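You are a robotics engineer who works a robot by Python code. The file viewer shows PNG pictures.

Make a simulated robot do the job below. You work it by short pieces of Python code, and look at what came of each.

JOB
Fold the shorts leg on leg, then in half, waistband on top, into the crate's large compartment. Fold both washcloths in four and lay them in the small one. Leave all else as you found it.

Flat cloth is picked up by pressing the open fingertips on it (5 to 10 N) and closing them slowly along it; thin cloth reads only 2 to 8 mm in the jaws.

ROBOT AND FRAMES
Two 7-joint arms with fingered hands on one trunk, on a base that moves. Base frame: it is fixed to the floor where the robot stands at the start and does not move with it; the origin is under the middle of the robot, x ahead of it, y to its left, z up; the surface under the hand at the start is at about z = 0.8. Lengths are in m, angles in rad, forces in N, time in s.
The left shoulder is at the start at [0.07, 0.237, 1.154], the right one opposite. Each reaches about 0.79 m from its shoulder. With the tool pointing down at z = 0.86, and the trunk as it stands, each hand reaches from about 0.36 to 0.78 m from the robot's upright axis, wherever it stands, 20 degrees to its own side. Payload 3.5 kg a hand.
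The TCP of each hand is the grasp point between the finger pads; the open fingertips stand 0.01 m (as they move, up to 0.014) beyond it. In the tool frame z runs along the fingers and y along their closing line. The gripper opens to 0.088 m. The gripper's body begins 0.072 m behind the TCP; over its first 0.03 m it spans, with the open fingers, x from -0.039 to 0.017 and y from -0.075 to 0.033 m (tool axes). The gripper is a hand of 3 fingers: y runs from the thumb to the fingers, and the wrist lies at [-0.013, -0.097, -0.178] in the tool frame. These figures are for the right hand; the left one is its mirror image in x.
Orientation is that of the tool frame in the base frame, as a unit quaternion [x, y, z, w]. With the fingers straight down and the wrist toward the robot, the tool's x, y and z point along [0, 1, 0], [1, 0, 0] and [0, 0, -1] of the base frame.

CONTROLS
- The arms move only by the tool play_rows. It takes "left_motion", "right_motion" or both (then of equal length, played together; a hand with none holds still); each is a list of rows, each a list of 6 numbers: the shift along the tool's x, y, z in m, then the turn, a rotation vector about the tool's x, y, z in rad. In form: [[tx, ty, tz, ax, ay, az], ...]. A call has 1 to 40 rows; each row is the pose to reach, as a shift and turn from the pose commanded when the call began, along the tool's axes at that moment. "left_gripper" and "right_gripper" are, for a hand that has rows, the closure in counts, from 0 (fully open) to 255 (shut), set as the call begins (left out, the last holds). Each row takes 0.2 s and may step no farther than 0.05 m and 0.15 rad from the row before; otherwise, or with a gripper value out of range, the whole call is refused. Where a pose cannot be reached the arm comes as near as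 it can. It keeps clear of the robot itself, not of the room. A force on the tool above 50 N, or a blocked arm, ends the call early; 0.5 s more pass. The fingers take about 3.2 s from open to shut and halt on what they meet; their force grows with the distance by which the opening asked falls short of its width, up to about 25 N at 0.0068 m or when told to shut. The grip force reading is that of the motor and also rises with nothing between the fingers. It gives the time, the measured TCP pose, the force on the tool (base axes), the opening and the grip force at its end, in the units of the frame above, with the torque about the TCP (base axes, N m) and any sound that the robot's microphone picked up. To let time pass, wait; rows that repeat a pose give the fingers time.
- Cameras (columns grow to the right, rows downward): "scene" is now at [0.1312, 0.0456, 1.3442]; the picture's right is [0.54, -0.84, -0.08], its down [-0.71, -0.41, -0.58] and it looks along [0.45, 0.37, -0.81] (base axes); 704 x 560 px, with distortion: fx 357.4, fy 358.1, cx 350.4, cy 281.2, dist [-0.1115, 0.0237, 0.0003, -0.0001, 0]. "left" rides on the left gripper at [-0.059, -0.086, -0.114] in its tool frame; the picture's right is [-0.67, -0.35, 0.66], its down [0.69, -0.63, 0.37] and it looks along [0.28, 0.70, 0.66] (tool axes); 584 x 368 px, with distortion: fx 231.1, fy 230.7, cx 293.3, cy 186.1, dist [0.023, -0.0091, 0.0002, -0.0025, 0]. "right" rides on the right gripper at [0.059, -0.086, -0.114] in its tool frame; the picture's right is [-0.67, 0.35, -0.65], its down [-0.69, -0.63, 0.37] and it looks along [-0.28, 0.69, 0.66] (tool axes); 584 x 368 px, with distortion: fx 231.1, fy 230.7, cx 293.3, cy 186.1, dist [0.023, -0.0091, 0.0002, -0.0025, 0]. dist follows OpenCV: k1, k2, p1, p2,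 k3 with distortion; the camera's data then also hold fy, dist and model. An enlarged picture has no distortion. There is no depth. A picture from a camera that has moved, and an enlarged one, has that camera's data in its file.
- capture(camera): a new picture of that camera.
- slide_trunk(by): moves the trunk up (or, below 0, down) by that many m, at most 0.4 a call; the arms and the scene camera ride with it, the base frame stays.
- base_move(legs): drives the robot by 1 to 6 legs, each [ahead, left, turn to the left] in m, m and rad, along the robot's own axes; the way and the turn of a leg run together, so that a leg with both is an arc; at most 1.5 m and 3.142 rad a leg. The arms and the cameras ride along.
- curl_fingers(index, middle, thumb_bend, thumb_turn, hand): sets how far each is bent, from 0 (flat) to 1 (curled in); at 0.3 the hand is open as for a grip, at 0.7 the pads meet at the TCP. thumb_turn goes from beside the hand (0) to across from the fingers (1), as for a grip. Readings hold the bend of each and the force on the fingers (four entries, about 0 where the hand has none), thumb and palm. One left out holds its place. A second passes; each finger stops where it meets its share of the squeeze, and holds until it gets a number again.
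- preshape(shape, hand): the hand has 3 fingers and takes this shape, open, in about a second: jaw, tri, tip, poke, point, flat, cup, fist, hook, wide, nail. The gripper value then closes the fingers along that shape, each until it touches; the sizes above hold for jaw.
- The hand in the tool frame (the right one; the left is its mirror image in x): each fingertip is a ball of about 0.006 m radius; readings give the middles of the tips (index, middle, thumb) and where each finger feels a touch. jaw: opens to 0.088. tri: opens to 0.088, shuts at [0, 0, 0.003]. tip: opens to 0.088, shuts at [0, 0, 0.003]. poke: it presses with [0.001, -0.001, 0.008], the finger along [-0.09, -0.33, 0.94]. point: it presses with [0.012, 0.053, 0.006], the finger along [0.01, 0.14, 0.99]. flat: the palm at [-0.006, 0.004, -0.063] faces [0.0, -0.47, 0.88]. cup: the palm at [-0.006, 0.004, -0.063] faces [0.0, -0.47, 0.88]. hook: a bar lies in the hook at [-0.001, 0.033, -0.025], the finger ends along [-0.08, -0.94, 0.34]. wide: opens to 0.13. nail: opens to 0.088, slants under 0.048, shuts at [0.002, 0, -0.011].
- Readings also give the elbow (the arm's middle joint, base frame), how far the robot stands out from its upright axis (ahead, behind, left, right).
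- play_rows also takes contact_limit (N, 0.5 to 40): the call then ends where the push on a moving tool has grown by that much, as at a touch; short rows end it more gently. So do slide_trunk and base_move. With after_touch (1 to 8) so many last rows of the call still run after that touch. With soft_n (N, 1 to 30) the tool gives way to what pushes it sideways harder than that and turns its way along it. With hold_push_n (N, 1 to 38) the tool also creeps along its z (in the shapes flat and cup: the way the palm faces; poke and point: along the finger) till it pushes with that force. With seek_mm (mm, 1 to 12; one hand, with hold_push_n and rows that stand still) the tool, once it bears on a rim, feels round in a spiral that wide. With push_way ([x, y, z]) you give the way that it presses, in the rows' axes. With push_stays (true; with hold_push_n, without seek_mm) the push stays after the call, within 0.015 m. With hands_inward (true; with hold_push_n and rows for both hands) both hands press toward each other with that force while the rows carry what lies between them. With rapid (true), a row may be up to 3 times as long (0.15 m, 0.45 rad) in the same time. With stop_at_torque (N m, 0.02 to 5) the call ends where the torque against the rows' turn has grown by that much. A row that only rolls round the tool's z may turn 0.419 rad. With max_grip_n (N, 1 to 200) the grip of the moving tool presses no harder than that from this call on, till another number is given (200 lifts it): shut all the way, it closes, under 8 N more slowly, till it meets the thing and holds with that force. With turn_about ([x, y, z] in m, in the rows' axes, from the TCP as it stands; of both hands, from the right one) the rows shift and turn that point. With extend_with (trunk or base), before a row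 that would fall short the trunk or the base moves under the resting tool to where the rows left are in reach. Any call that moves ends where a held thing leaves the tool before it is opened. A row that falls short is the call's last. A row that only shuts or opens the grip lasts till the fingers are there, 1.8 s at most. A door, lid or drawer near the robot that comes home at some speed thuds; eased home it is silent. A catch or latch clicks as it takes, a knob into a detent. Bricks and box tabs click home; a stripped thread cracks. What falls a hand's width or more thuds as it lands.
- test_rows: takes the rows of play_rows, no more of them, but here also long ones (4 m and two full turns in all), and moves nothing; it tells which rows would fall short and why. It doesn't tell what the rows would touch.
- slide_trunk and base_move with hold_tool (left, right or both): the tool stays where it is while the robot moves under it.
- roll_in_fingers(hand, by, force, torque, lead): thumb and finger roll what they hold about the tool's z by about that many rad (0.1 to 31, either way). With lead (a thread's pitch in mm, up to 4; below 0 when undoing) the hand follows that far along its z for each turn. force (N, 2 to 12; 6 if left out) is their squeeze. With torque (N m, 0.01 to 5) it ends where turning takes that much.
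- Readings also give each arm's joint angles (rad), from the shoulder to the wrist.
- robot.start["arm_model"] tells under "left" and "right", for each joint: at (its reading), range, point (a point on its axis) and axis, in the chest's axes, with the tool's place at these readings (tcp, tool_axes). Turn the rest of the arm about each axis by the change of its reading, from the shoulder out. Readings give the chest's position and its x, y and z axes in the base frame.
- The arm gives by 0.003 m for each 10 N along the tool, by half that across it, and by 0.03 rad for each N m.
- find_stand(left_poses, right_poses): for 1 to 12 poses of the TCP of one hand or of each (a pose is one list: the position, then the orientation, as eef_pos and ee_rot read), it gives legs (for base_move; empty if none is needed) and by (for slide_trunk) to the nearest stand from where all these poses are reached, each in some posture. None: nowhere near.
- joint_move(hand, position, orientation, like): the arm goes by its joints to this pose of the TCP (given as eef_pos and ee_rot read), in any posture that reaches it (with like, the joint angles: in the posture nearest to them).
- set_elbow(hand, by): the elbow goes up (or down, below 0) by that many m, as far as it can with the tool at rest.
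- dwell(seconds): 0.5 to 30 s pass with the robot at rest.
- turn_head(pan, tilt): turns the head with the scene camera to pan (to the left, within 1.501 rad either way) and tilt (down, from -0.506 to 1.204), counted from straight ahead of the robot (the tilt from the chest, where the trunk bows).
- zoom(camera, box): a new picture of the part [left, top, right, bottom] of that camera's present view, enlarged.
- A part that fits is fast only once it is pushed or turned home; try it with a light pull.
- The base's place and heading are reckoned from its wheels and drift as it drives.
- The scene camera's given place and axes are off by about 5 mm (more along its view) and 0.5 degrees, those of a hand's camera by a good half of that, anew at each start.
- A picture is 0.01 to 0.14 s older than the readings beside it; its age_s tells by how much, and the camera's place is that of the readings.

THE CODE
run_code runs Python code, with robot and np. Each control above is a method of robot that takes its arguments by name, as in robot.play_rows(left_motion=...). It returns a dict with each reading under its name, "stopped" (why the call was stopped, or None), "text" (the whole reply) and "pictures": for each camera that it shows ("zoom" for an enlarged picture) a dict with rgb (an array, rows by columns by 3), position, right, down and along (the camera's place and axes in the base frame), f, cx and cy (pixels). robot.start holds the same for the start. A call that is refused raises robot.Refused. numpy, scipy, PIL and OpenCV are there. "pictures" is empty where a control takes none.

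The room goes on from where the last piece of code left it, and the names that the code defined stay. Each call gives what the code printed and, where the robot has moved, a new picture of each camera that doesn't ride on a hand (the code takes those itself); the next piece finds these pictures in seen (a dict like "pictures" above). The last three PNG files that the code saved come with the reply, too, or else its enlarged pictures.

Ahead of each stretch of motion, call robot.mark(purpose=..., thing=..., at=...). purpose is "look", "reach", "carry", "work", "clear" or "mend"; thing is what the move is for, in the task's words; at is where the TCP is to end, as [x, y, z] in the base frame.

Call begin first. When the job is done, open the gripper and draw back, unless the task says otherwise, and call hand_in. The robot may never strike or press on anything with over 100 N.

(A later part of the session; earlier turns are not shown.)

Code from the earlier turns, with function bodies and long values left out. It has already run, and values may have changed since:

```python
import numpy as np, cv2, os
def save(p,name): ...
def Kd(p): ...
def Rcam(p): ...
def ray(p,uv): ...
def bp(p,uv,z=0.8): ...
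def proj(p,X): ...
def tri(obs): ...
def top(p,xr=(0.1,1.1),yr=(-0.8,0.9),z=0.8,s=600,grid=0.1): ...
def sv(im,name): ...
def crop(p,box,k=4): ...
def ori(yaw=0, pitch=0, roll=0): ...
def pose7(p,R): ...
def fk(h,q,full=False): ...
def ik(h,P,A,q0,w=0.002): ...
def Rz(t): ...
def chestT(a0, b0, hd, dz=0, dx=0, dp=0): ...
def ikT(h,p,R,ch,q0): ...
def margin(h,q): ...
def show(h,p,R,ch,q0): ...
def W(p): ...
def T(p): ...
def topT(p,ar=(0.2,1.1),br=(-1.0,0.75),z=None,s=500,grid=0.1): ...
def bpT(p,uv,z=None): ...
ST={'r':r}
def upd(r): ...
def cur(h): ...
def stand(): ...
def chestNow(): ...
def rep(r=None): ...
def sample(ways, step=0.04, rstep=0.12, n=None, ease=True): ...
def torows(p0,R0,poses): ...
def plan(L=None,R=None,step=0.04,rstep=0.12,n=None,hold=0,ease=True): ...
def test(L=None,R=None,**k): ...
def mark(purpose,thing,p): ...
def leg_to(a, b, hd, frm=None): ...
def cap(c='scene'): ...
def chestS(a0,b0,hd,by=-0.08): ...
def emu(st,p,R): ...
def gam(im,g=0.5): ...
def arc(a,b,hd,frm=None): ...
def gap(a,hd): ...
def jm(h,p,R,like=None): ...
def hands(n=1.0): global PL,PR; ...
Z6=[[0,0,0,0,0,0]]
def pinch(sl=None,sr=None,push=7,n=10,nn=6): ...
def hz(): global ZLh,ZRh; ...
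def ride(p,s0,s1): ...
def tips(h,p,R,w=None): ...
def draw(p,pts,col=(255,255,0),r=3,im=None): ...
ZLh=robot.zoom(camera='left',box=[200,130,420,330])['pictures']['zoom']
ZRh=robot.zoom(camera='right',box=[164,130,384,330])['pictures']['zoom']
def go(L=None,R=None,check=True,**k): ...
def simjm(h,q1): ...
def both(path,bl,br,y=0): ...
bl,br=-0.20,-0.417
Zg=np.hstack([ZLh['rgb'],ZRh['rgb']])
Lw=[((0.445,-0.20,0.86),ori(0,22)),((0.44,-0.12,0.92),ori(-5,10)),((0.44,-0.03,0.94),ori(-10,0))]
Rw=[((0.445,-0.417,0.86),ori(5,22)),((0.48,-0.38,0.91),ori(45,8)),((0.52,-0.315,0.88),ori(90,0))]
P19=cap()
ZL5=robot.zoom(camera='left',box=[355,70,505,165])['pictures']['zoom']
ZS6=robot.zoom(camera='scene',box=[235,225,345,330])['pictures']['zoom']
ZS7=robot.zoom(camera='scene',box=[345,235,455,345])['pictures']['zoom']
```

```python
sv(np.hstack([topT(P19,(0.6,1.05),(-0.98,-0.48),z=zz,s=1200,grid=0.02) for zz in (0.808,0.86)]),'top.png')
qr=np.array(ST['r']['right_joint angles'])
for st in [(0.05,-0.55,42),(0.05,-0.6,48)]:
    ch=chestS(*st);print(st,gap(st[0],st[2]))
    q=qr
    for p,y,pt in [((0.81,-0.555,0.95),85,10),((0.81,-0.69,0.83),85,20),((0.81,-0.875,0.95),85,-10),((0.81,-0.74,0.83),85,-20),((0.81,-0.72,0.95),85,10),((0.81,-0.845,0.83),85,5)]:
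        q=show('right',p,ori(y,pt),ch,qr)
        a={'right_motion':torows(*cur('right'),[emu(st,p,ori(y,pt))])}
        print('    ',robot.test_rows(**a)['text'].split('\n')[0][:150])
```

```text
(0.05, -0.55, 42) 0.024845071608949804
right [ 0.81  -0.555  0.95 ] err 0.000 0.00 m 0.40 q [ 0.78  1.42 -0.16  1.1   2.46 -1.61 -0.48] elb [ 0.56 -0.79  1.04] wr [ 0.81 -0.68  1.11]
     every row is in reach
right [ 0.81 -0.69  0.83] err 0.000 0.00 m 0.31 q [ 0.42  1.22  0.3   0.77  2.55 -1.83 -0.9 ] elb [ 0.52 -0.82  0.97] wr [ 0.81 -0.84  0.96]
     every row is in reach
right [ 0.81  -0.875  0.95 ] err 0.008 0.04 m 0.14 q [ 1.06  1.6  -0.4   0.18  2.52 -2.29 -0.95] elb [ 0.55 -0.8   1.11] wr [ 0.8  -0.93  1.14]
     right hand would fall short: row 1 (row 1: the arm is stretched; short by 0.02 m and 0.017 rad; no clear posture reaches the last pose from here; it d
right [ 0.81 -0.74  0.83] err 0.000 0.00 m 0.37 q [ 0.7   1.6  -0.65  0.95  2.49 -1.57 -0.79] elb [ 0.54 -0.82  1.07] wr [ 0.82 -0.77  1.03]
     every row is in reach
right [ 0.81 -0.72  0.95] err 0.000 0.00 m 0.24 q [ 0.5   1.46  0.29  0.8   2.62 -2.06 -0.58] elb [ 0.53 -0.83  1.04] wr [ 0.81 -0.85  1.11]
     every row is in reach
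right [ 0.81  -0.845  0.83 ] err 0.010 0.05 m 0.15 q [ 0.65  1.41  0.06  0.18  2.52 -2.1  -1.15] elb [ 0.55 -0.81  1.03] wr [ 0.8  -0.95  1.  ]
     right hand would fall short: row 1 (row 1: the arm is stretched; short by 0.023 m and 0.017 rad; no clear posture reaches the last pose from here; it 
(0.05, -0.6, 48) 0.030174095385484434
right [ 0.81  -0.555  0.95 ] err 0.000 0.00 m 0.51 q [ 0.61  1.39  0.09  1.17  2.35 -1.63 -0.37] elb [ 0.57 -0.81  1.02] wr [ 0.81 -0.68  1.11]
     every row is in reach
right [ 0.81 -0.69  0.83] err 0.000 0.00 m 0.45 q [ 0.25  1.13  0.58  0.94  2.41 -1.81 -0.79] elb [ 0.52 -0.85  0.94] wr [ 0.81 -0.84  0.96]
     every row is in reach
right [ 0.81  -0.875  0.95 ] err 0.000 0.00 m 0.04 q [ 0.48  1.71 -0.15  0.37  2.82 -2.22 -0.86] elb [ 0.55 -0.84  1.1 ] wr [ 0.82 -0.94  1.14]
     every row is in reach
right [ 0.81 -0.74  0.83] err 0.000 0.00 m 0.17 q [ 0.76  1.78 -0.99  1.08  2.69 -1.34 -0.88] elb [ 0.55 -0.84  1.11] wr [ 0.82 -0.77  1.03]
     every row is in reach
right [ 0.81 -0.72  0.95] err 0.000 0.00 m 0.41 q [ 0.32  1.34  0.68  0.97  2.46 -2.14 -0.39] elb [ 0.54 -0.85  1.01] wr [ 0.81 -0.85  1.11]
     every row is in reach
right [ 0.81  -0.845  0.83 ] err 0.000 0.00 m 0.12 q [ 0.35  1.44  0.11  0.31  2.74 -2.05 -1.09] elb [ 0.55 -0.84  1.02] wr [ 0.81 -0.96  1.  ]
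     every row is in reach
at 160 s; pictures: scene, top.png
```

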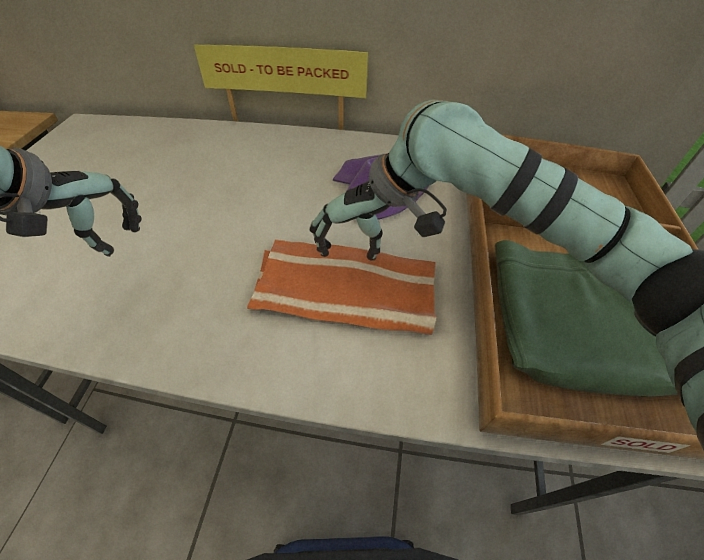

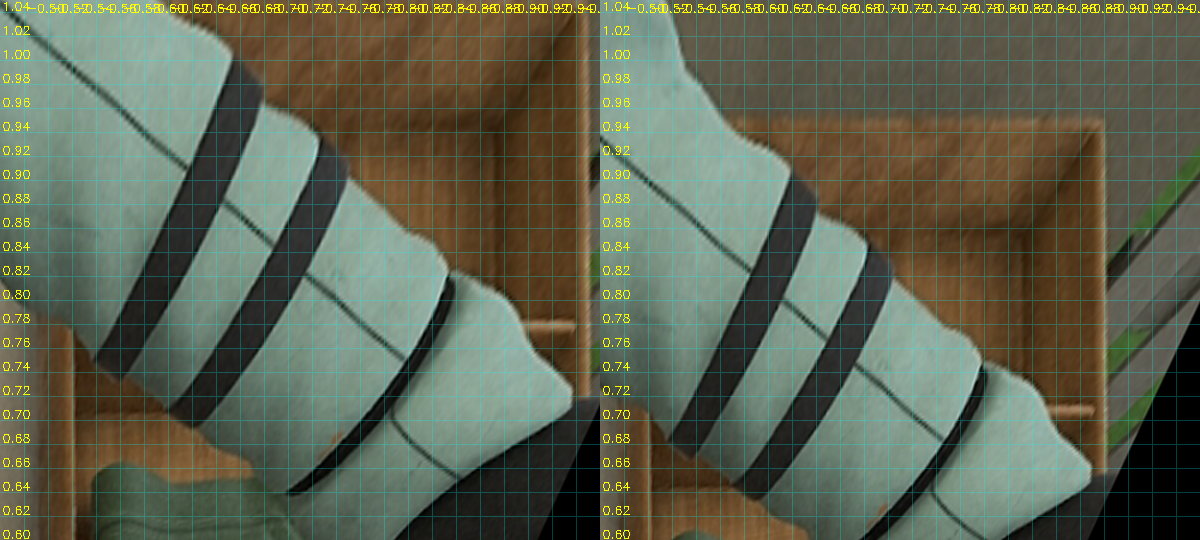

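```python
o9=ori(90);g=np.array([0.512,-0.309])
mark('reach','orange washcloth',(*g,0.815))
go(R=[((*g,0.829),o9)],step=0.02,quiet=True)
r=upd(robot.play_rows(right_motion=Z6*7,hold_push_n=8));rep()
pinch(None,0.0,push=8,n=11)
hz();Zg=ZRh['rgb']
mark('carry','orange washcloth',(0.815,-0.685,0.83))
go(R=[((*g,0.88),o9)],step=0.018,quiet=True)
hz();hands();sv(np.hstack([Zg,ZRh['rgb']]),'hz.png')
z=robot.zoom(camera='left',box=[350,0,584,170]);save(z['pictures']['zoom'],'z1.png')
```

```text
t 163.5 stopped: None stand [-0.035 -0.41  11.259]
  left [ 0.439 -0.032  0.941] yaw -10 z [ 0.003 -0.001 -1.   ] F [ 0.25 -1.28  0.5 ] w 0.0313 gf 0.0 ff [0.0, 0.0, 0.0, 0.1, 0.1, 0.0] 
     q [1.613, 1.632, -1.293, 2.037, 1.749, -1.033, 0.799] elb [0.087 0.126 1.144]
  right [ 0.511 -0.309  0.814] yaw 90 z [ 0.003  0.006 -1.   ] F [-0.308 -1.061  8.5  ] w 0.0522 gf 0.1 ff [0.1, 0.0, 0.0, 0.0, 0.0, 0.1] 
     q [1.285, 0.648, -0.908, 1.529, 1.778, -1.3, -0.026] elb [ 0.397 -0.666  0.963]
   ["right joints allow a turn about the tool's z of: [2.094, -1.396]"]
t 168.5 stopped: None stand [-0.035 -0.41  11.259]
  left [ 0.439 -0.031  0.942] yaw -10 z [ 0.003 -0.001 -1.   ] F [ 0.287 -1.186  0.5  ] w 0.0313 gf 0.0 ff [0.0, 0.1, 0.0, 0.0, 0.1, 0.0] 
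     q [1.613, 1.632, -1.293, 2.037, 1.749, -1.033, 0.799] elb [0.087 0.126 1.144]
  right [ 0.511 -0.308  0.816] yaw 90 z [ 0.004  0.001 -1.   ] F [-0.013 -0.854  7.9  ] w 0.0 gf 24.9 ff [0.0, 0.0, 0.0, 0.0, 0.0, 0.0] 
     q [1.29, 0.648, -0.909, 1.529, 1.78, -1.306, -0.023] elb [ 0.398 -0.665  0.965]
   ["right joints allow a turn about the tool's z of: [2.094, -1.396]"]
at 170 s; pictures: scene, hands.png, hz.png, z1.png
```

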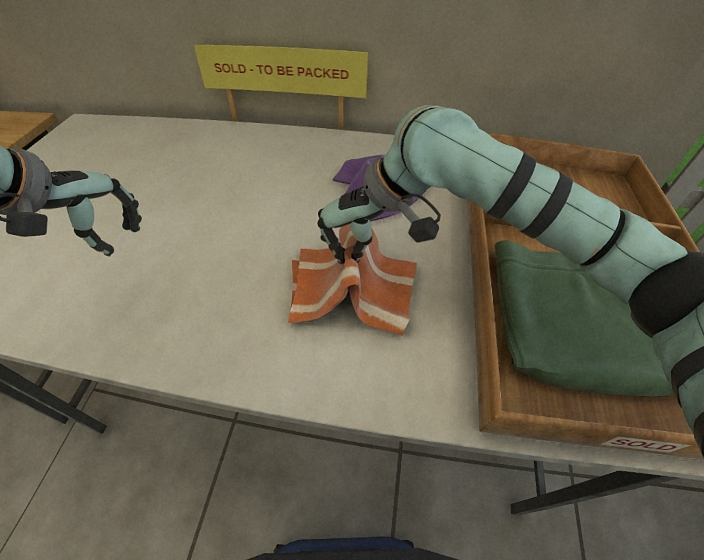

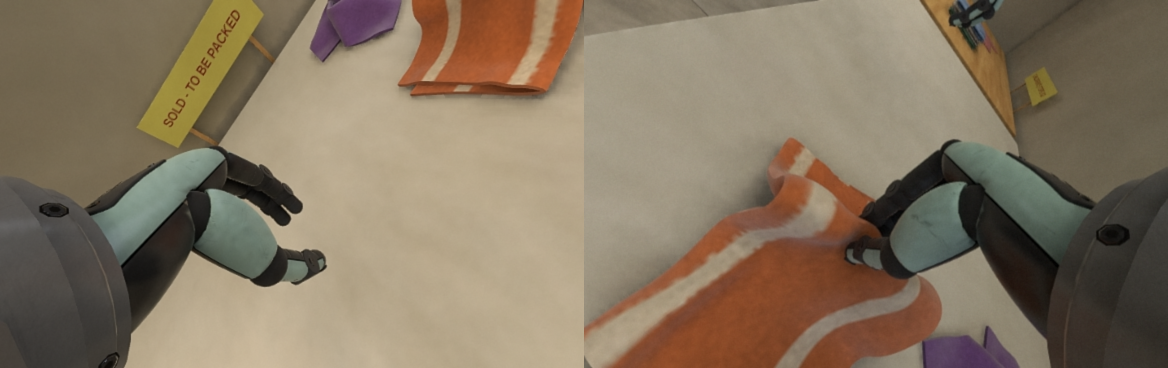

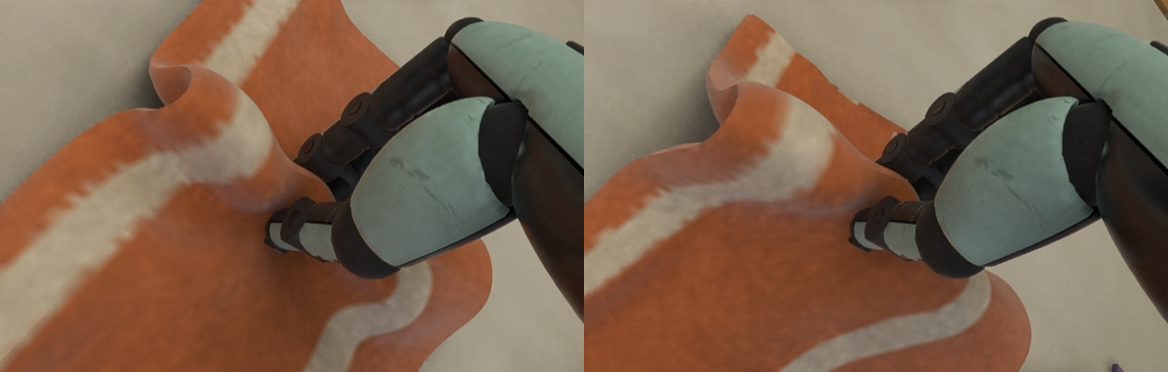

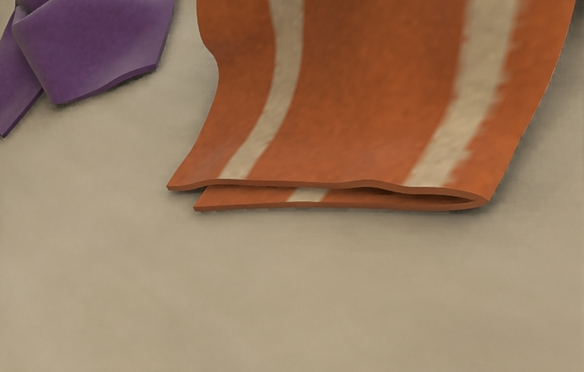

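```python
go(R=[((0.53,-0.33,0.97),ori(90,3)),((0.60,-0.42,1.025),ori(88,6))],step=0.028,quiet=True)
S6=(0.04,-0.51,42)
r=upd(robot.base_move(legs=[arc(*S6)],hold_tool='right'));rep();print(r['stands out'])
upd(robot.turn_head(pan=-0.75,tilt=0.62))
P20=cap();hands()
sv(np.hstack([topT(P20,(0.25,1.05),(-0.98,-0.4),z=zz,s=900,grid=0.05) for zz in (0.808,0.86)]),'top.png')
```

```text
t 178.3 stopped: None stand [ 0.045 -0.511 44.146]
  left [0.236 0.064 0.941] yaw 23 z [ 0.001  0.001 -1.   ] F [ 1.465 -2.292 -1.   ] w 0.0313 gf 0.0 ff [0.0, 0.0, 0.1, 0.0, 0.0, 0.0] 
     q [1.613, 1.632, -1.293, 2.035, 1.749, -1.031, 0.798] elb [-0.146  0.007  1.144]
  right [ 0.596 -0.4    1.024] yaw 90 z [-0.     0.106 -0.994] F [ 0.449 -0.498 -1.5  ] w 0.0 gf 24.8 ff [0.1, 0.0, 0.1, 0.0, 0.0, 0.1] 
     q [0.85, 1.899, -0.367, 2.009, 2.459, -1.068, -0.033] elb [ 0.508 -0.787  1.162]
[0.59, 0.26, 0.58, 0.59]
at 180 s; pictures: scene, hands.png, top.png
```

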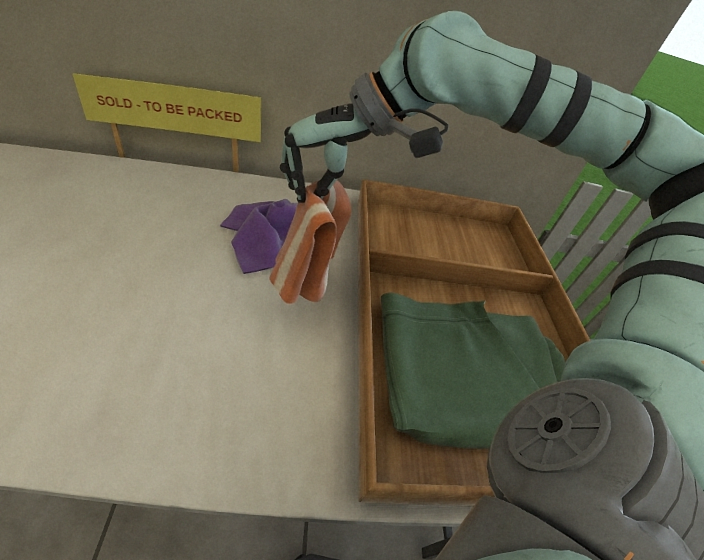

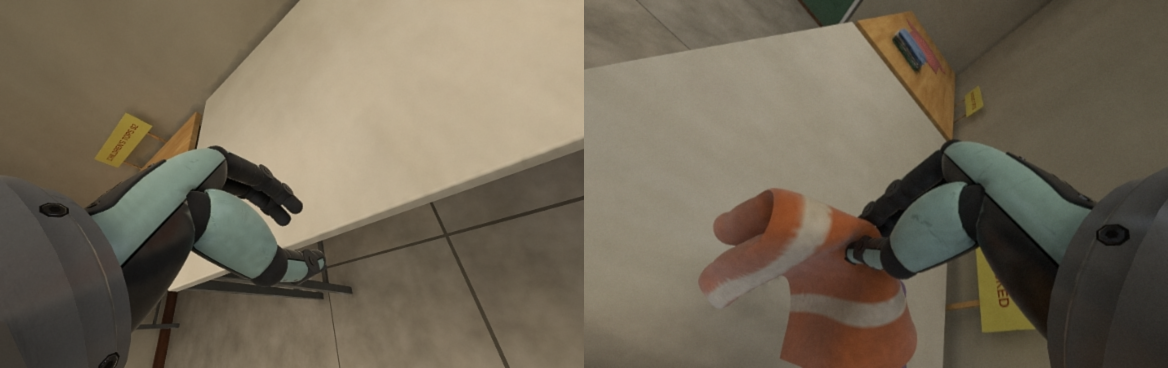

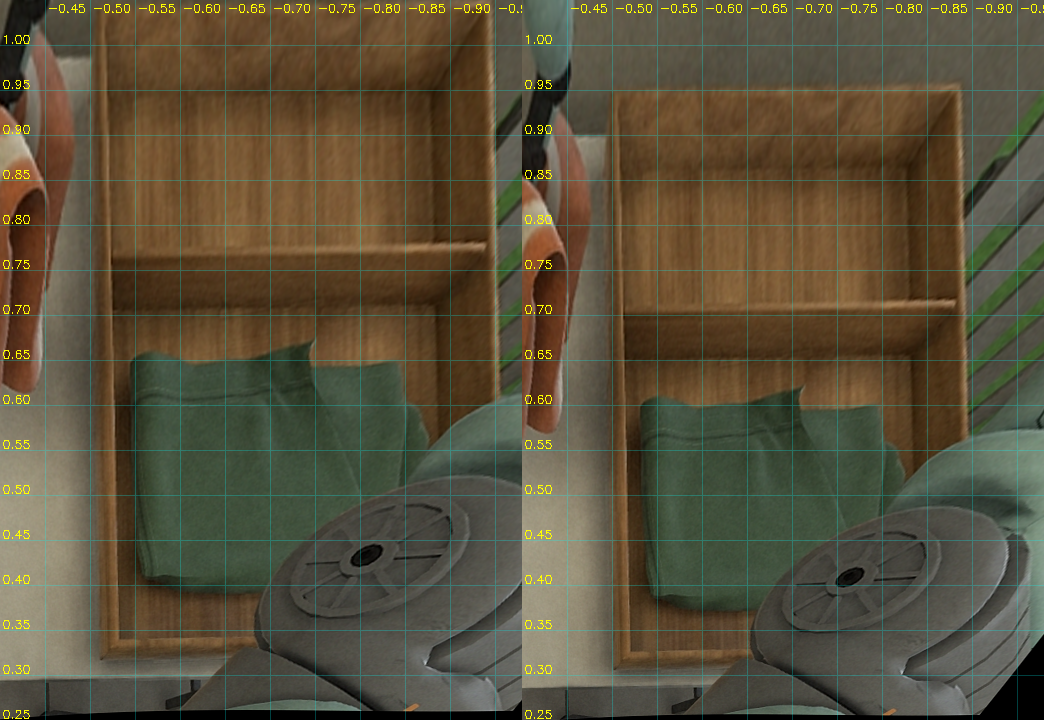

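```python
for o in [[(P20,(290,302)),(PR,(140,243))],[(P20,(315,301)),(PR,(125,303))]]:
    X,e=tri(o);print(T(X),np.round(e))
A=0.82
go(R=[((0.73,-0.51,1.035),ori(88,6)),((A,-0.565,1.01),ori(87,8)),((A,-0.555,0.975),ori(87,8)),((A,-0.535,0.96),ori(87,8))],step=0.03)
z=robot.zoom(camera='scene',box=[330,110,540,290]); save(z['pictures']['zoom'],'z1.png');hands()
```

```text
[ 0.541 -0.399  0.882] [2. 4.]
[ 0.569 -0.435  0.858] [4. 8.]
t 184.4 stopped: None stand [ 0.045 -0.511 44.146]
  left [0.237 0.063 0.941] yaw 23 z [-0.001  0.001 -1.   ] F [ 1.38  -0.863 -0.8  ] w 0.0313 gf 0.1 ff [0.1, 0.0, 0.1, 0.0, 0.0, 0.0] 
     q [1.613, 1.634, -1.293, 2.037, 1.747, -1.031, 0.799] elb [-0.146  0.006  1.144]
  right [ 0.82  -0.536  0.96 ] yaw 87 z [ 0.006  0.142 -0.99 ] F [-0.567 -1.174 -0.3  ] w 0.0 gf 25.3 ff [0.1, 0.0, 0.1, 0.1, 0.0, 0.1] 
     q [0.857, 1.22, 0.307, 0.944, 2.243, -2.131, -0.291] elb [ 0.564 -0.703  1.01 ]
   ["right joints allow a turn about the tool's z of: [2.618, -0.349]"]
at 186 s; pictures: scene, z1.png, hands.png
```

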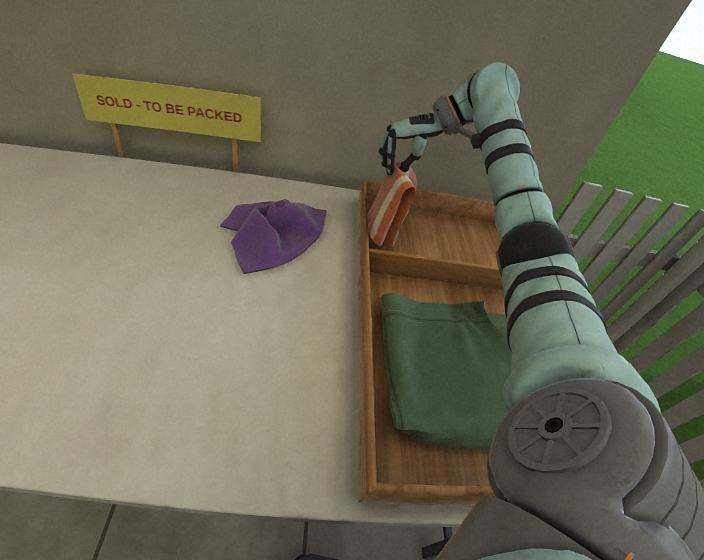

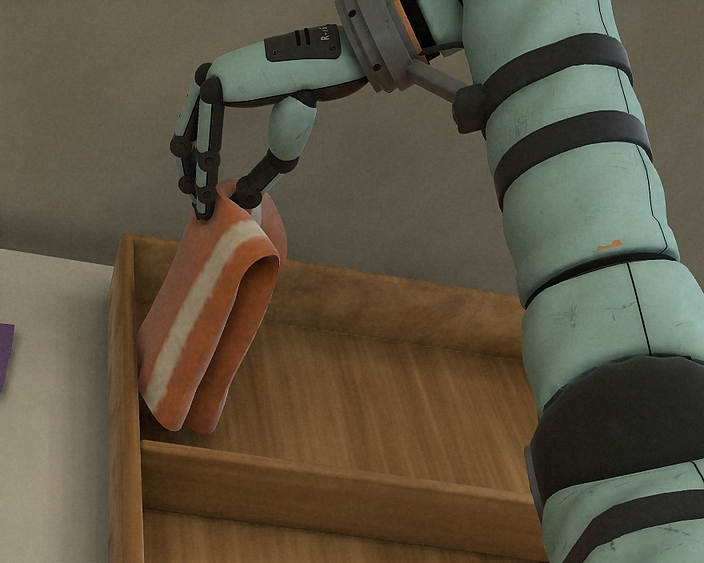

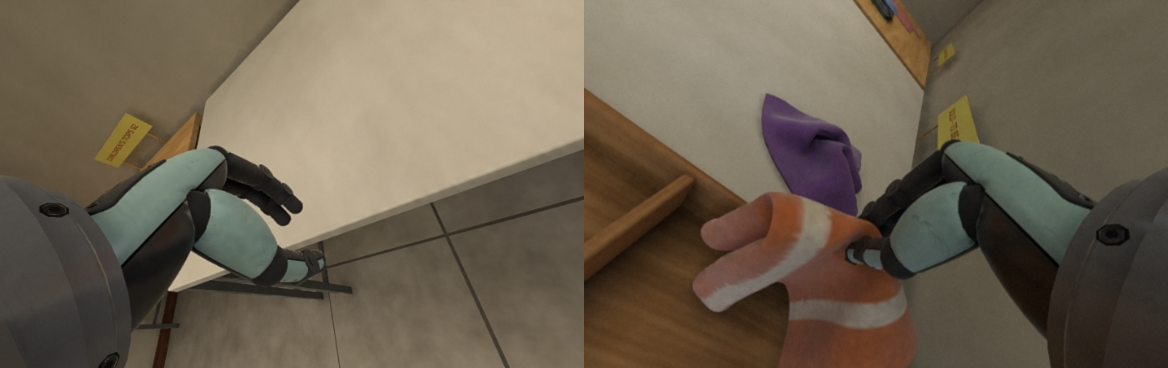

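```python
go(R=[((A,-0.553,0.94),ori(87,8)),((A,-0.59,0.915),ori(87,10)),((A,-0.635,0.875),ori(87,14)),((A,-0.668,0.843),ori(87,18)),((A,-0.685,0.83),ori(87,20))],step=0.018)
z=robot.zoom(camera='scene',box=[350,150,520,290]); save(z['pictures']['zoom'],'z1.png');hands()
```

```text
Traceback (most recent call last):
  File "code59", line 2, in <module>
    go(R=[((A,-0.553,0.94),ori(87,8)),((A,-0.59,0.915),ori(87,10)),((A,-0.635,0.875),ori(87,14)),((A,-0.668,0.843),ori(87,18)),((A,-0.685,0.83),ori(87,20))],step=0.018)
    ~~^^^^^^^^^^^^^^^^^^^^^^^^^^^^^^^^^^^^^^^^^^^^^^^^^^^^^^^^^^^^^^^^^^^^^^^^^^^^^^^^^^^^^^^^^^^^^^^^^^^^^^^^^^^^^^^^^^^^^^^^^^^^^^^^^^^^^^^^^^^^^^^^^^^^^^^^^^^^^^^^^^
  File "code38", line 7, in go
    if 'every row is in reach' not in t: raise RuntimeError(t)
                                         ^^^^^^^^^^^^^^^^^^^^^
RuntimeError: right hand would fall short: row 12, 13 (row 12: the arm is stretched; short by 0.003 m and 0.0 rad; the last pose is in reach with the trunk moved by -0.05 m; with extend_with the robot looks for a place from which the rows are in reach)
right fingertips at the last pose, as now bent (base frame): [[1.008, -0.339, 0.827], [1.022, -0.333, 0.827], [1.019, -0.352, 0.822]]
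at 186 s; pictures: scene
```

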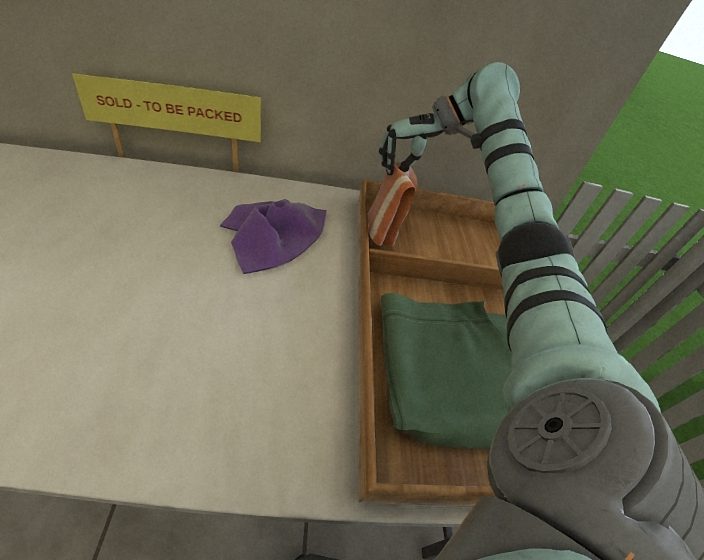

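```python
A=0.815
go(R=[((0.82,-0.553,0.94),ori(87,8)),((0.818,-0.59,0.915),ori(86,10)),((A,-0.635,0.875),ori(85,12)),((A,-0.668,0.843),ori(85,14)),((A,-0.683,0.83),ori(85,15))],step=0.018)
z=robot.zoom(camera='scene',box=[350,150,520,290]); save(z['pictures']['zoom'],'z1.png');hands()
```

```text
t 188.9 stopped: None stand [ 0.045 -0.511 44.146]
  left [0.236 0.063 0.941] yaw 23 z [ 0.001  0.001 -1.   ] F [ 1.733 -0.786 -0.1  ] w 0.0313 gf 0.1 ff [0.0, 0.1, 0.1, 0.0, 0.1, 0.0] 
     q [1.613, 1.632, -1.293, 2.035, 1.749, -1.033, 0.798] elb [-0.146  0.007  1.144]
  right [ 0.815 -0.683  0.83 ] yaw 85 z [ 0.025  0.257 -0.966] F [-0.044  0.984  1.1  ] w 0.0 gf 25.4 ff [0.1, 0.0, 0.0, 0.0, 0.0, 0.1] 
     q [0.552, 1.176, 0.667, 0.571, 2.222, -2.154, -0.817] elb [ 0.535 -0.75   0.972]
   ["right joints allow a turn about the tool's z of: [3.142, 0.0]"]
at 189 s; pictures: scene, z1.png, hands.png
```

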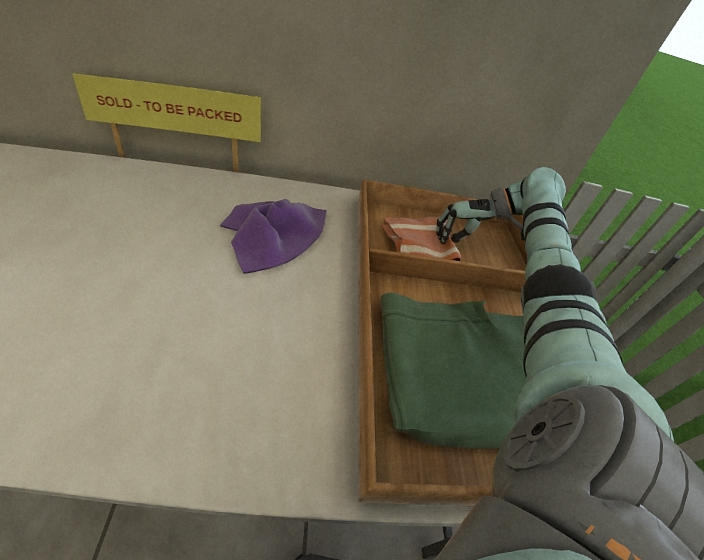

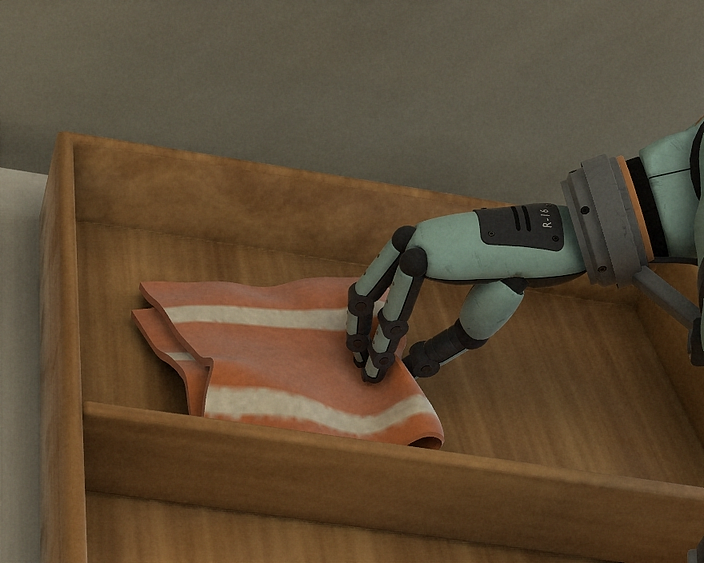

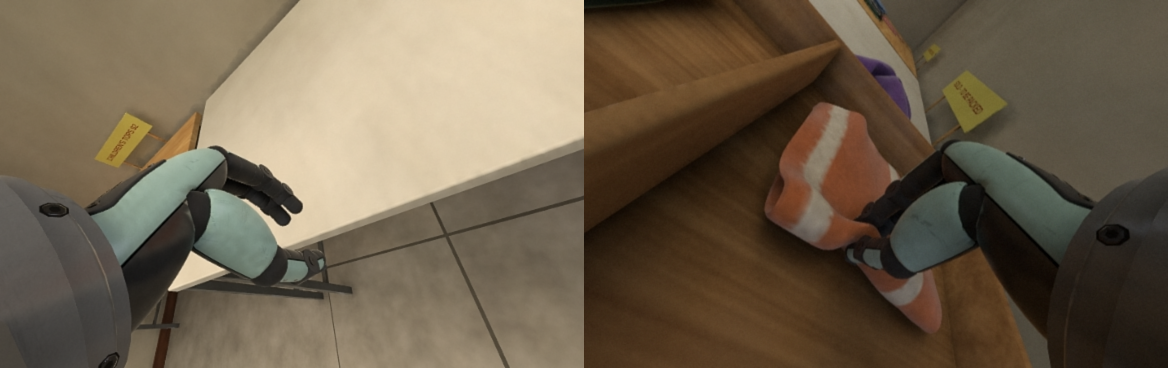

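```python
mark('clear','orange washcloth',(0.78,-0.62,0.95))
go(R=[((0.813,-0.688,0.834),ori(84,13))],n=5,rg=165,ease=False,quiet=True)
go(R=[((0.808,-0.695,0.87),ori(82,10)),((0.79,-0.68,0.94),ori(72,5))],step=0.025)
hands();P21=cap()
ZO=robot.zoom(camera='scene',box=[360,170,500,280])['pictures']['zoom']; save(ZO,'z1.png')
sv(np.hstack([topT(p,(0.68,0.96),(-0.8,-0.48),z=0.82,s=1800,grid=0.02) for p in (P21,PR)]),'top.png')
```

```text
t 192.6 stopped: None stand [ 0.045 -0.511 44.146]
  left [0.237 0.063 0.941] yaw 23 z [ 0.001  0.001 -1.   ] F [ 1.939 -1.082  0.1  ] w 0.0313 gf 0.0 ff [0.1, 0.0, 0.0, 0.1, 0.0, 0.0] 
     q [1.614, 1.634, -1.292, 2.037, 1.752, -1.035, 0.798] elb [-0.146  0.007  1.143]
  right [ 0.789 -0.68   0.94 ] yaw 72 z [ 0.026  0.086 -0.996] F [ 0.323 -1.093 -1.9  ] w 0.031 gf 0.0 ff [0.1, 0.0, 0.1, 0.0, 0.0, 0.0] 
     q [0.227, 1.286, 0.764, 1.164, 2.279, -2.047, -0.234] elb [ 0.504 -0.807  0.99 ]
   ["right joints allow a turn about the tool's z of: [3.142, -0.698]"]
at 193 s; pictures: scene, hands.png, z1.png, top.png
```

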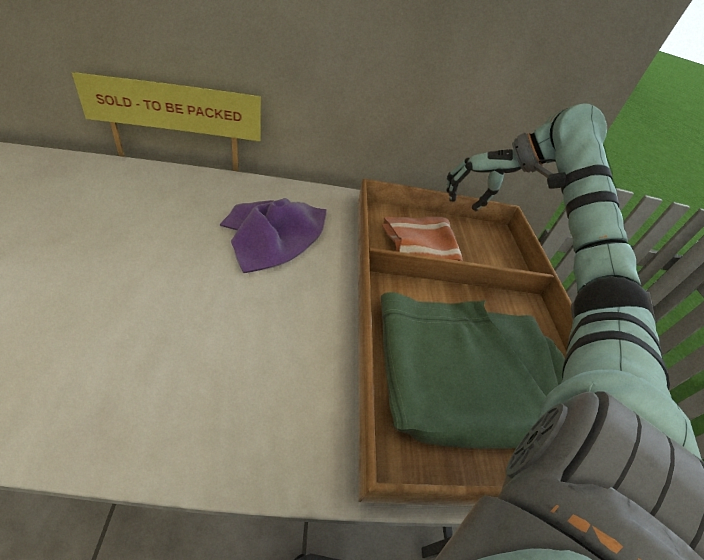

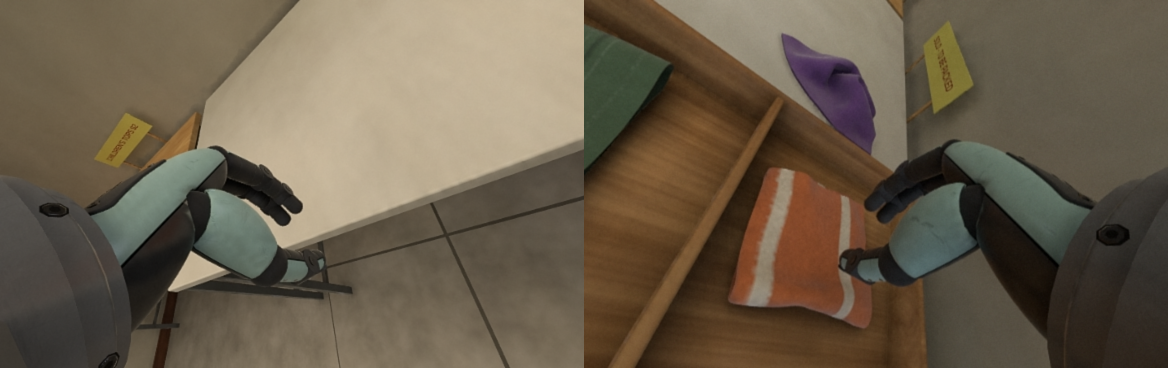

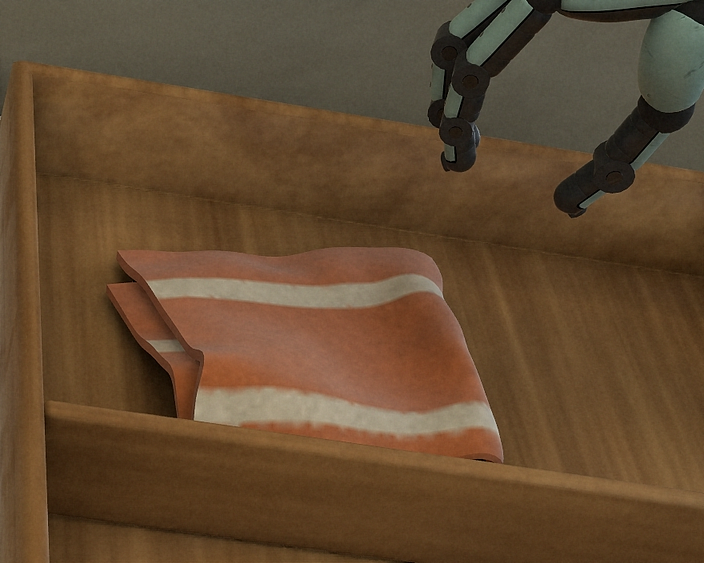

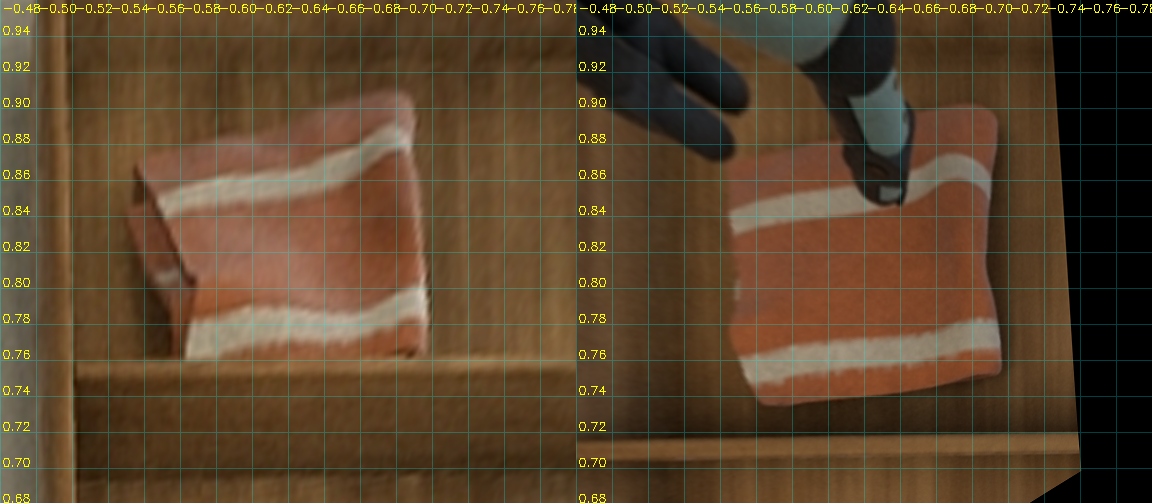

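```python
ZP=robot.zoom(camera='scene',box=[210,180,340,285])['pictures']['zoom']; save(ZP,'z1.png')
sv(np.hstack([topT(p,(0.62,0.96),(-0.5,-0.18),z=0.803,s=1700,grid=0.02) for p in (P21,P19)]),'top.png')
ql=np.array([1.5,0.8,-1.3,0.9,1.8,-0.9,0.5]);qr=np.array([1.5,0.8,-1.3,0.9,1.8,-0.9,0.5])
for st in [(0.05,-0.42,20),(0.045,-0.40,24),(0.05,-0.45,18),(0.05,-0.36,22)]:
    ch=chestS(*st);print(st,round(gap(st[0],st[2]),3))
    for y in (-15,10): show('left',(0.685,-0.308,0.812),ori(y),ch,ql)
    for y in (0,25,50): show('right',(0.868,-0.415,0.812),ori(y),ch,qr)
```

```text
(0.05, -0.42, 20) 0.026
left [ 0.685 -0.308  0.812] err 0.000 0.00 m 0.70 q [ 1.72  0.29 -1.43  1.02  1.45 -0.97  0.91] elb [ 0.37 -0.1   1.04] wr [ 0.59 -0.27  0.99]
left [ 0.685 -0.308  0.812] err 0.000 0.00 m 0.61 q [ 1.78  0.21 -1.49  1.    1.35 -1.23  1.54] elb [ 0.37 -0.13  1.05] wr [ 0.59 -0.31  0.99]
right [ 0.868 -0.415  0.812] err 0.000 0.00 m 0.63 q [ 1.63  0.68 -1.49  0.67  1.51 -1.03  1.16] elb [ 0.53 -0.58  1.05] wr [ 0.77 -0.43  0.99]
right [ 0.868 -0.415  0.812] err 0.000 0.00 m 0.59 q [ 1.56  0.73 -1.33  0.62  1.74 -0.89  0.42] elb [ 0.53 -0.59  1.04] wr [ 0.79 -0.47  0.99]
right [ 0.868 -0.415  0.812] err 0.005 0.02 m 0.17 q [ 1.57  0.57 -1.07  0.2   2.11 -1.06 -0.47] elb [ 0.53 -0.55  1.03] wr [ 0.81 -0.5   0.99]
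(0.045, -0.4, 24) 0.028
left [ 0.685 -0.308  0.812] err 0.000 0.00 m 0.48 q [ 1.78  0.08 -1.44  0.76  1.55 -0.93  0.75] elb [ 0.35 -0.13  1.04] wr [ 0.59 -0.27  0.99]
left [ 0.685 -0.308  0.812] err 0.000 0.00 m 0.38 q [ 1.83 -0.02 -1.53  0.71  1.44 -1.14  1.39] elb [ 0.35 -0.16  1.05] wr [ 0.59 -0.31  0.99]
right [ 0.868 -0.415  0.812] err 0.000 0.00 m 0.83 q [ 1.57  0.89 -1.46  0.86  1.47 -1.04  1.23] elb [ 0.54 -0.59  1.05] wr [ 0.77 -0.43  0.99]
right [ 0.868 -0.415  0.812] err 0.000 0.00 m 0.77 q [ 1.5   0.93 -1.33  0.81  1.72 -0.87  0.48] elb [ 0.54 -0.6   1.04] wr [ 0.79 -0.47  0.99]
right [ 0.868 -0.415  0.812] err 0.000 0.00 m 0.37 q [ 1.47  0.77 -1.01  0.41  2.07 -1.09 -0.39] elb [ 0.54 -0.56  1.02] wr [ 0.82 -0.5   0.99]
(0.05, -0.45, 18) 0.027
left [ 0.685 -0.308  0.812] err 0.000 0.00 m 0.83 q [ 1.68  0.43 -1.41  1.13  1.43 -0.98  0.91] elb [ 0.37 -0.1   1.04] wr [ 0.59 -0.27  0.99]
left [ 0.685 -0.308  0.812] err 0.000 0.00 m 0.76 q [ 1.73  0.35 -1.46  1.13  1.32 -1.25  1.56] elb [ 0.37 -0.13  1.05] wr [ 0.59 -0.31  0.99]
right [ 0.868 -0.415  0.812] err 0.001 0.00 m 0.17 q [ 1.67  0.38 -1.47  0.21  1.63 -0.99  0.91] elb [ 0.51 -0.53  1.03] wr [ 0.77 -0.43  0.99]
right [ 0.868 -0.415  0.812] err 0.001 0.01 m 0.18 q [ 1.63  0.44 -1.28  0.22  1.83 -0.9   0.2 ] elb [ 0.51 -0.55  1.03] wr [ 0.78 -0.47  0.99]
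right [ 0.868 -0.415  0.812] err 0.013 0.06 m 0.16 q [ 1.6   0.48 -1.13  0.2   2.09 -0.99 -0.43] elb [ 0.52 -0.57  1.03] wr [ 0.79 -0.5   0.99]
(0.05, -0.36, 22) 0.025
left [ 0.685 -0.308  0.812] err 0.000 0.00 m 0.46 q [ 1.79  0.05 -1.46  0.8   1.5  -0.96  0.89] elb [ 0.36 -0.11  1.04] wr [ 0.59 -0.27  0.99]
left [ 0.685 -0.308  0.812] err 0.000 0.00 m 0.35 q [ 1.85 -0.06 -1.54  0.71  1.44 -1.19  1.48] elb [ 0.36 -0.14  1.05] wr [ 0.59 -0.31  0.99]
right [ 0.868 -0.415  0.812] err 0.000 0.00 m 0.89 q [ 1.55  0.95 -1.44  0.93  1.46 -1.02  1.2 ] elb [ 0.54 -0.58  1.05] wr [ 0.77 -0.43  0.99]
right [ 0.868 -0.415  0.812] err 0.000 0.00 m 0.82 q [ 1.47  0.97 -1.31  0.85  1.74 -0.86  0.42] elb [ 0.53 -0.6   1.04] wr [ 0.79 -0.47  0.99]
right [ 0.868 -0.415  0.812] err 0.000 0.00 m 0.43 q [ 1.44  0.82 -1.    0.46  2.09 -1.11 -0.41] elb [ 0.54 -0.56  1.02] wr [ 0.82 -0.5   0.99]
at 193 s; pictures: z1.png, top.png
```

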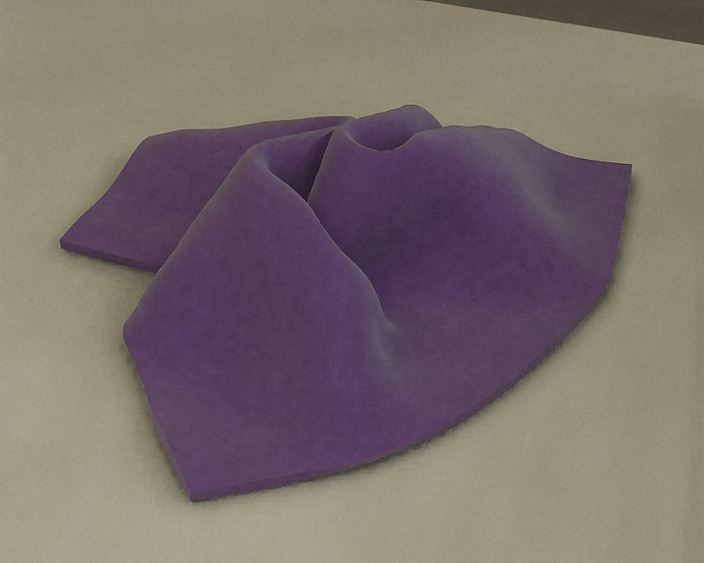

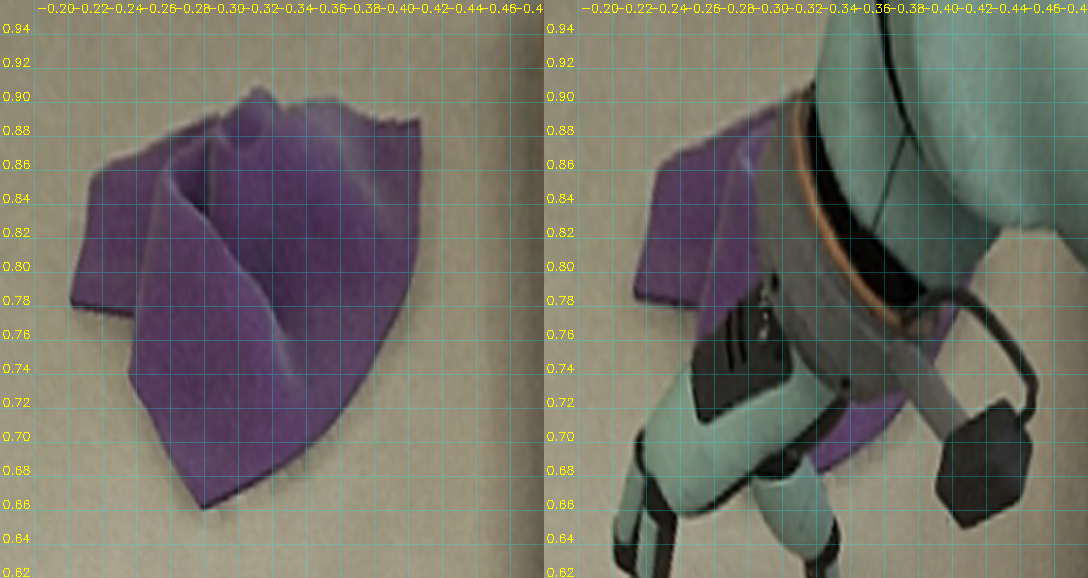

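```python
S7=(0.038,-0.39,23)
mark('reach','purple washcloth',(0.866,-0.413,0.815))
r=upd(robot.base_move(legs=[arc(*S7)],hold_tool='right'));rep()
upd(robot.turn_head(pan=-0.2,tilt=0.62))
P22=cap()
sv(topT(P22,(0.62,0.96),(-0.56,-0.18),z=0.803,s=1700,grid=0.02),'top.png')
```

```text
t 196.2 stopped: None stand [ 0.038 -0.385 21.744]
  left [0.429 0.072 0.942] yaw 1 z [ 0.002  0.001 -1.   ] F [-0.483 -2.603  0.8  ] w 0.0313 gf 0.1 ff [0.0, 0.0, 0.0, 0.0, 0.0, 0.0] 
     q [1.616, 1.637, -1.292, 2.04, 1.751, -1.035, 0.801] elb [0.052 0.163 1.144]
  right [ 0.786 -0.69   0.941] yaw 71 z [ 0.031  0.084 -0.996] F [-0.137  1.02  -1.1  ] w 0.031 gf 0.1 ff [0.0, 0.0, 0.0, 0.1, 0.1, 0.1] 
     q [1.3, 1.161, 0.073, 0.405, 2.039, -2.169, -0.628] elb [ 0.493 -0.702  1.064]
at 198 s; pictures: scene, top.png
```

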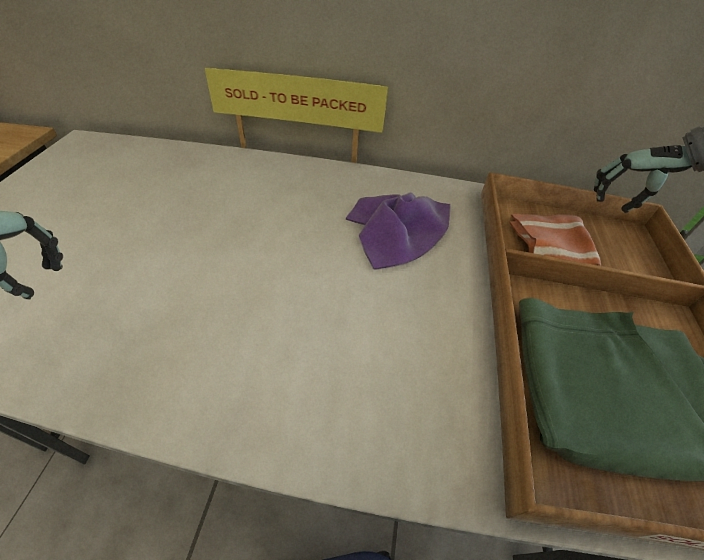

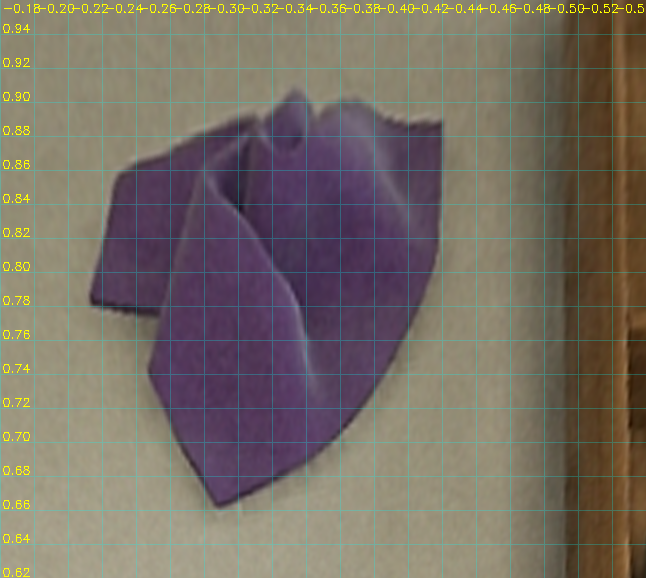

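```python
oL=ori(8);oR=ori(50)
gl=np.array([0.692,-0.309]);gr=np.array([0.862,-0.419])
go(L=[((0.60,-0.17,0.92),ori(5)),((*gl,0.855),oL)],R=[((0.84,-0.52,0.93),ori(58,2)),((*gr,0.86),oR)],lg=160,rg=160)
hands()
im=[draw(p,np.r_[tips(h,np.r_[g,0.812],o)]) for p,h,g,o in((PL,'left',gl,oL),(PR,'right',gr,oR))]
sv(np.hstack(im),'hands.png')
sv(np.hstack([topT(PL,(0.62,0.78),(-0.40,-0.24),z=0.803,s=3000,grid=0.02),topT(PR,(0.78,0.94),(-0.5,-0.34),z=0.803,s=3000,grid=0.02)]),'top.png')
print(tips('left',np.r_[gl,0.812],oL),tips('right',np.r_[gr,0.812],oR))
```

```text
t 201.4 stopped: None stand [ 0.038 -0.385 21.744]
  left [ 0.691 -0.308  0.855] yaw 8 z [-0.002 -0.004 -1.   ] F [-0.903 -0.935 -1.   ] w 0.0319 gf 0.0 ff [0.0, 0.0, 0.0, 0.0, 0.0, 0.0] 
     q [1.869, 0.017, -1.379, 0.709, 1.438, -1.244, 1.325] elb [ 0.348 -0.153  1.063]
  right [ 0.864 -0.419  0.859] yaw 50 z [-0.004 -0.002 -1.   ] F [-0.502  0.089 -0.5  ] w 0.0319 gf 0.0 ff [0.0, 0.0, 0.0, 0.1, 0.0, 0.0] 
     q [1.51, 0.667, -0.258, 0.332, 1.442, -1.367, -0.349] elb [ 0.522 -0.544  1.041]
   ["left joints allow a turn about the tool's z of: [0.873, -0.175]", "right joints allow a turn about the tool's z of: [1.396, 0.0]"]
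Traceback (most recent call last):
  File "code64", line 8, in <module>
    sv(np.hstack([topT(PL,(0.62,0.78),(-0.40,-0.24),z=0.803,s=3000,grid=0.02),topT(PR,(0.78,0.94),(-0.5,-0.34),z=0.803,s=3000,grid=0.02)]),'top.png')
       ~~~~~~~~~^^^^^^^^^^^^^^^^^^^^^^^^^^^^^^^^^^^^^^^^^^^^^^^^^^^^^^^^^^^^^^^^^^^^^^^^^^^^^^^^^^^^^^^^^^^^^^^^^^^^^^^^^^^^^^^^^^^^^^^^^^
ValueError: all the input array dimensions except for the concatenation axis must match exactly, but along dimension 0, the array at index 0 has size 480 and the array at index 1 has size 479
at 201 s; pictures: scene, hands.png
```

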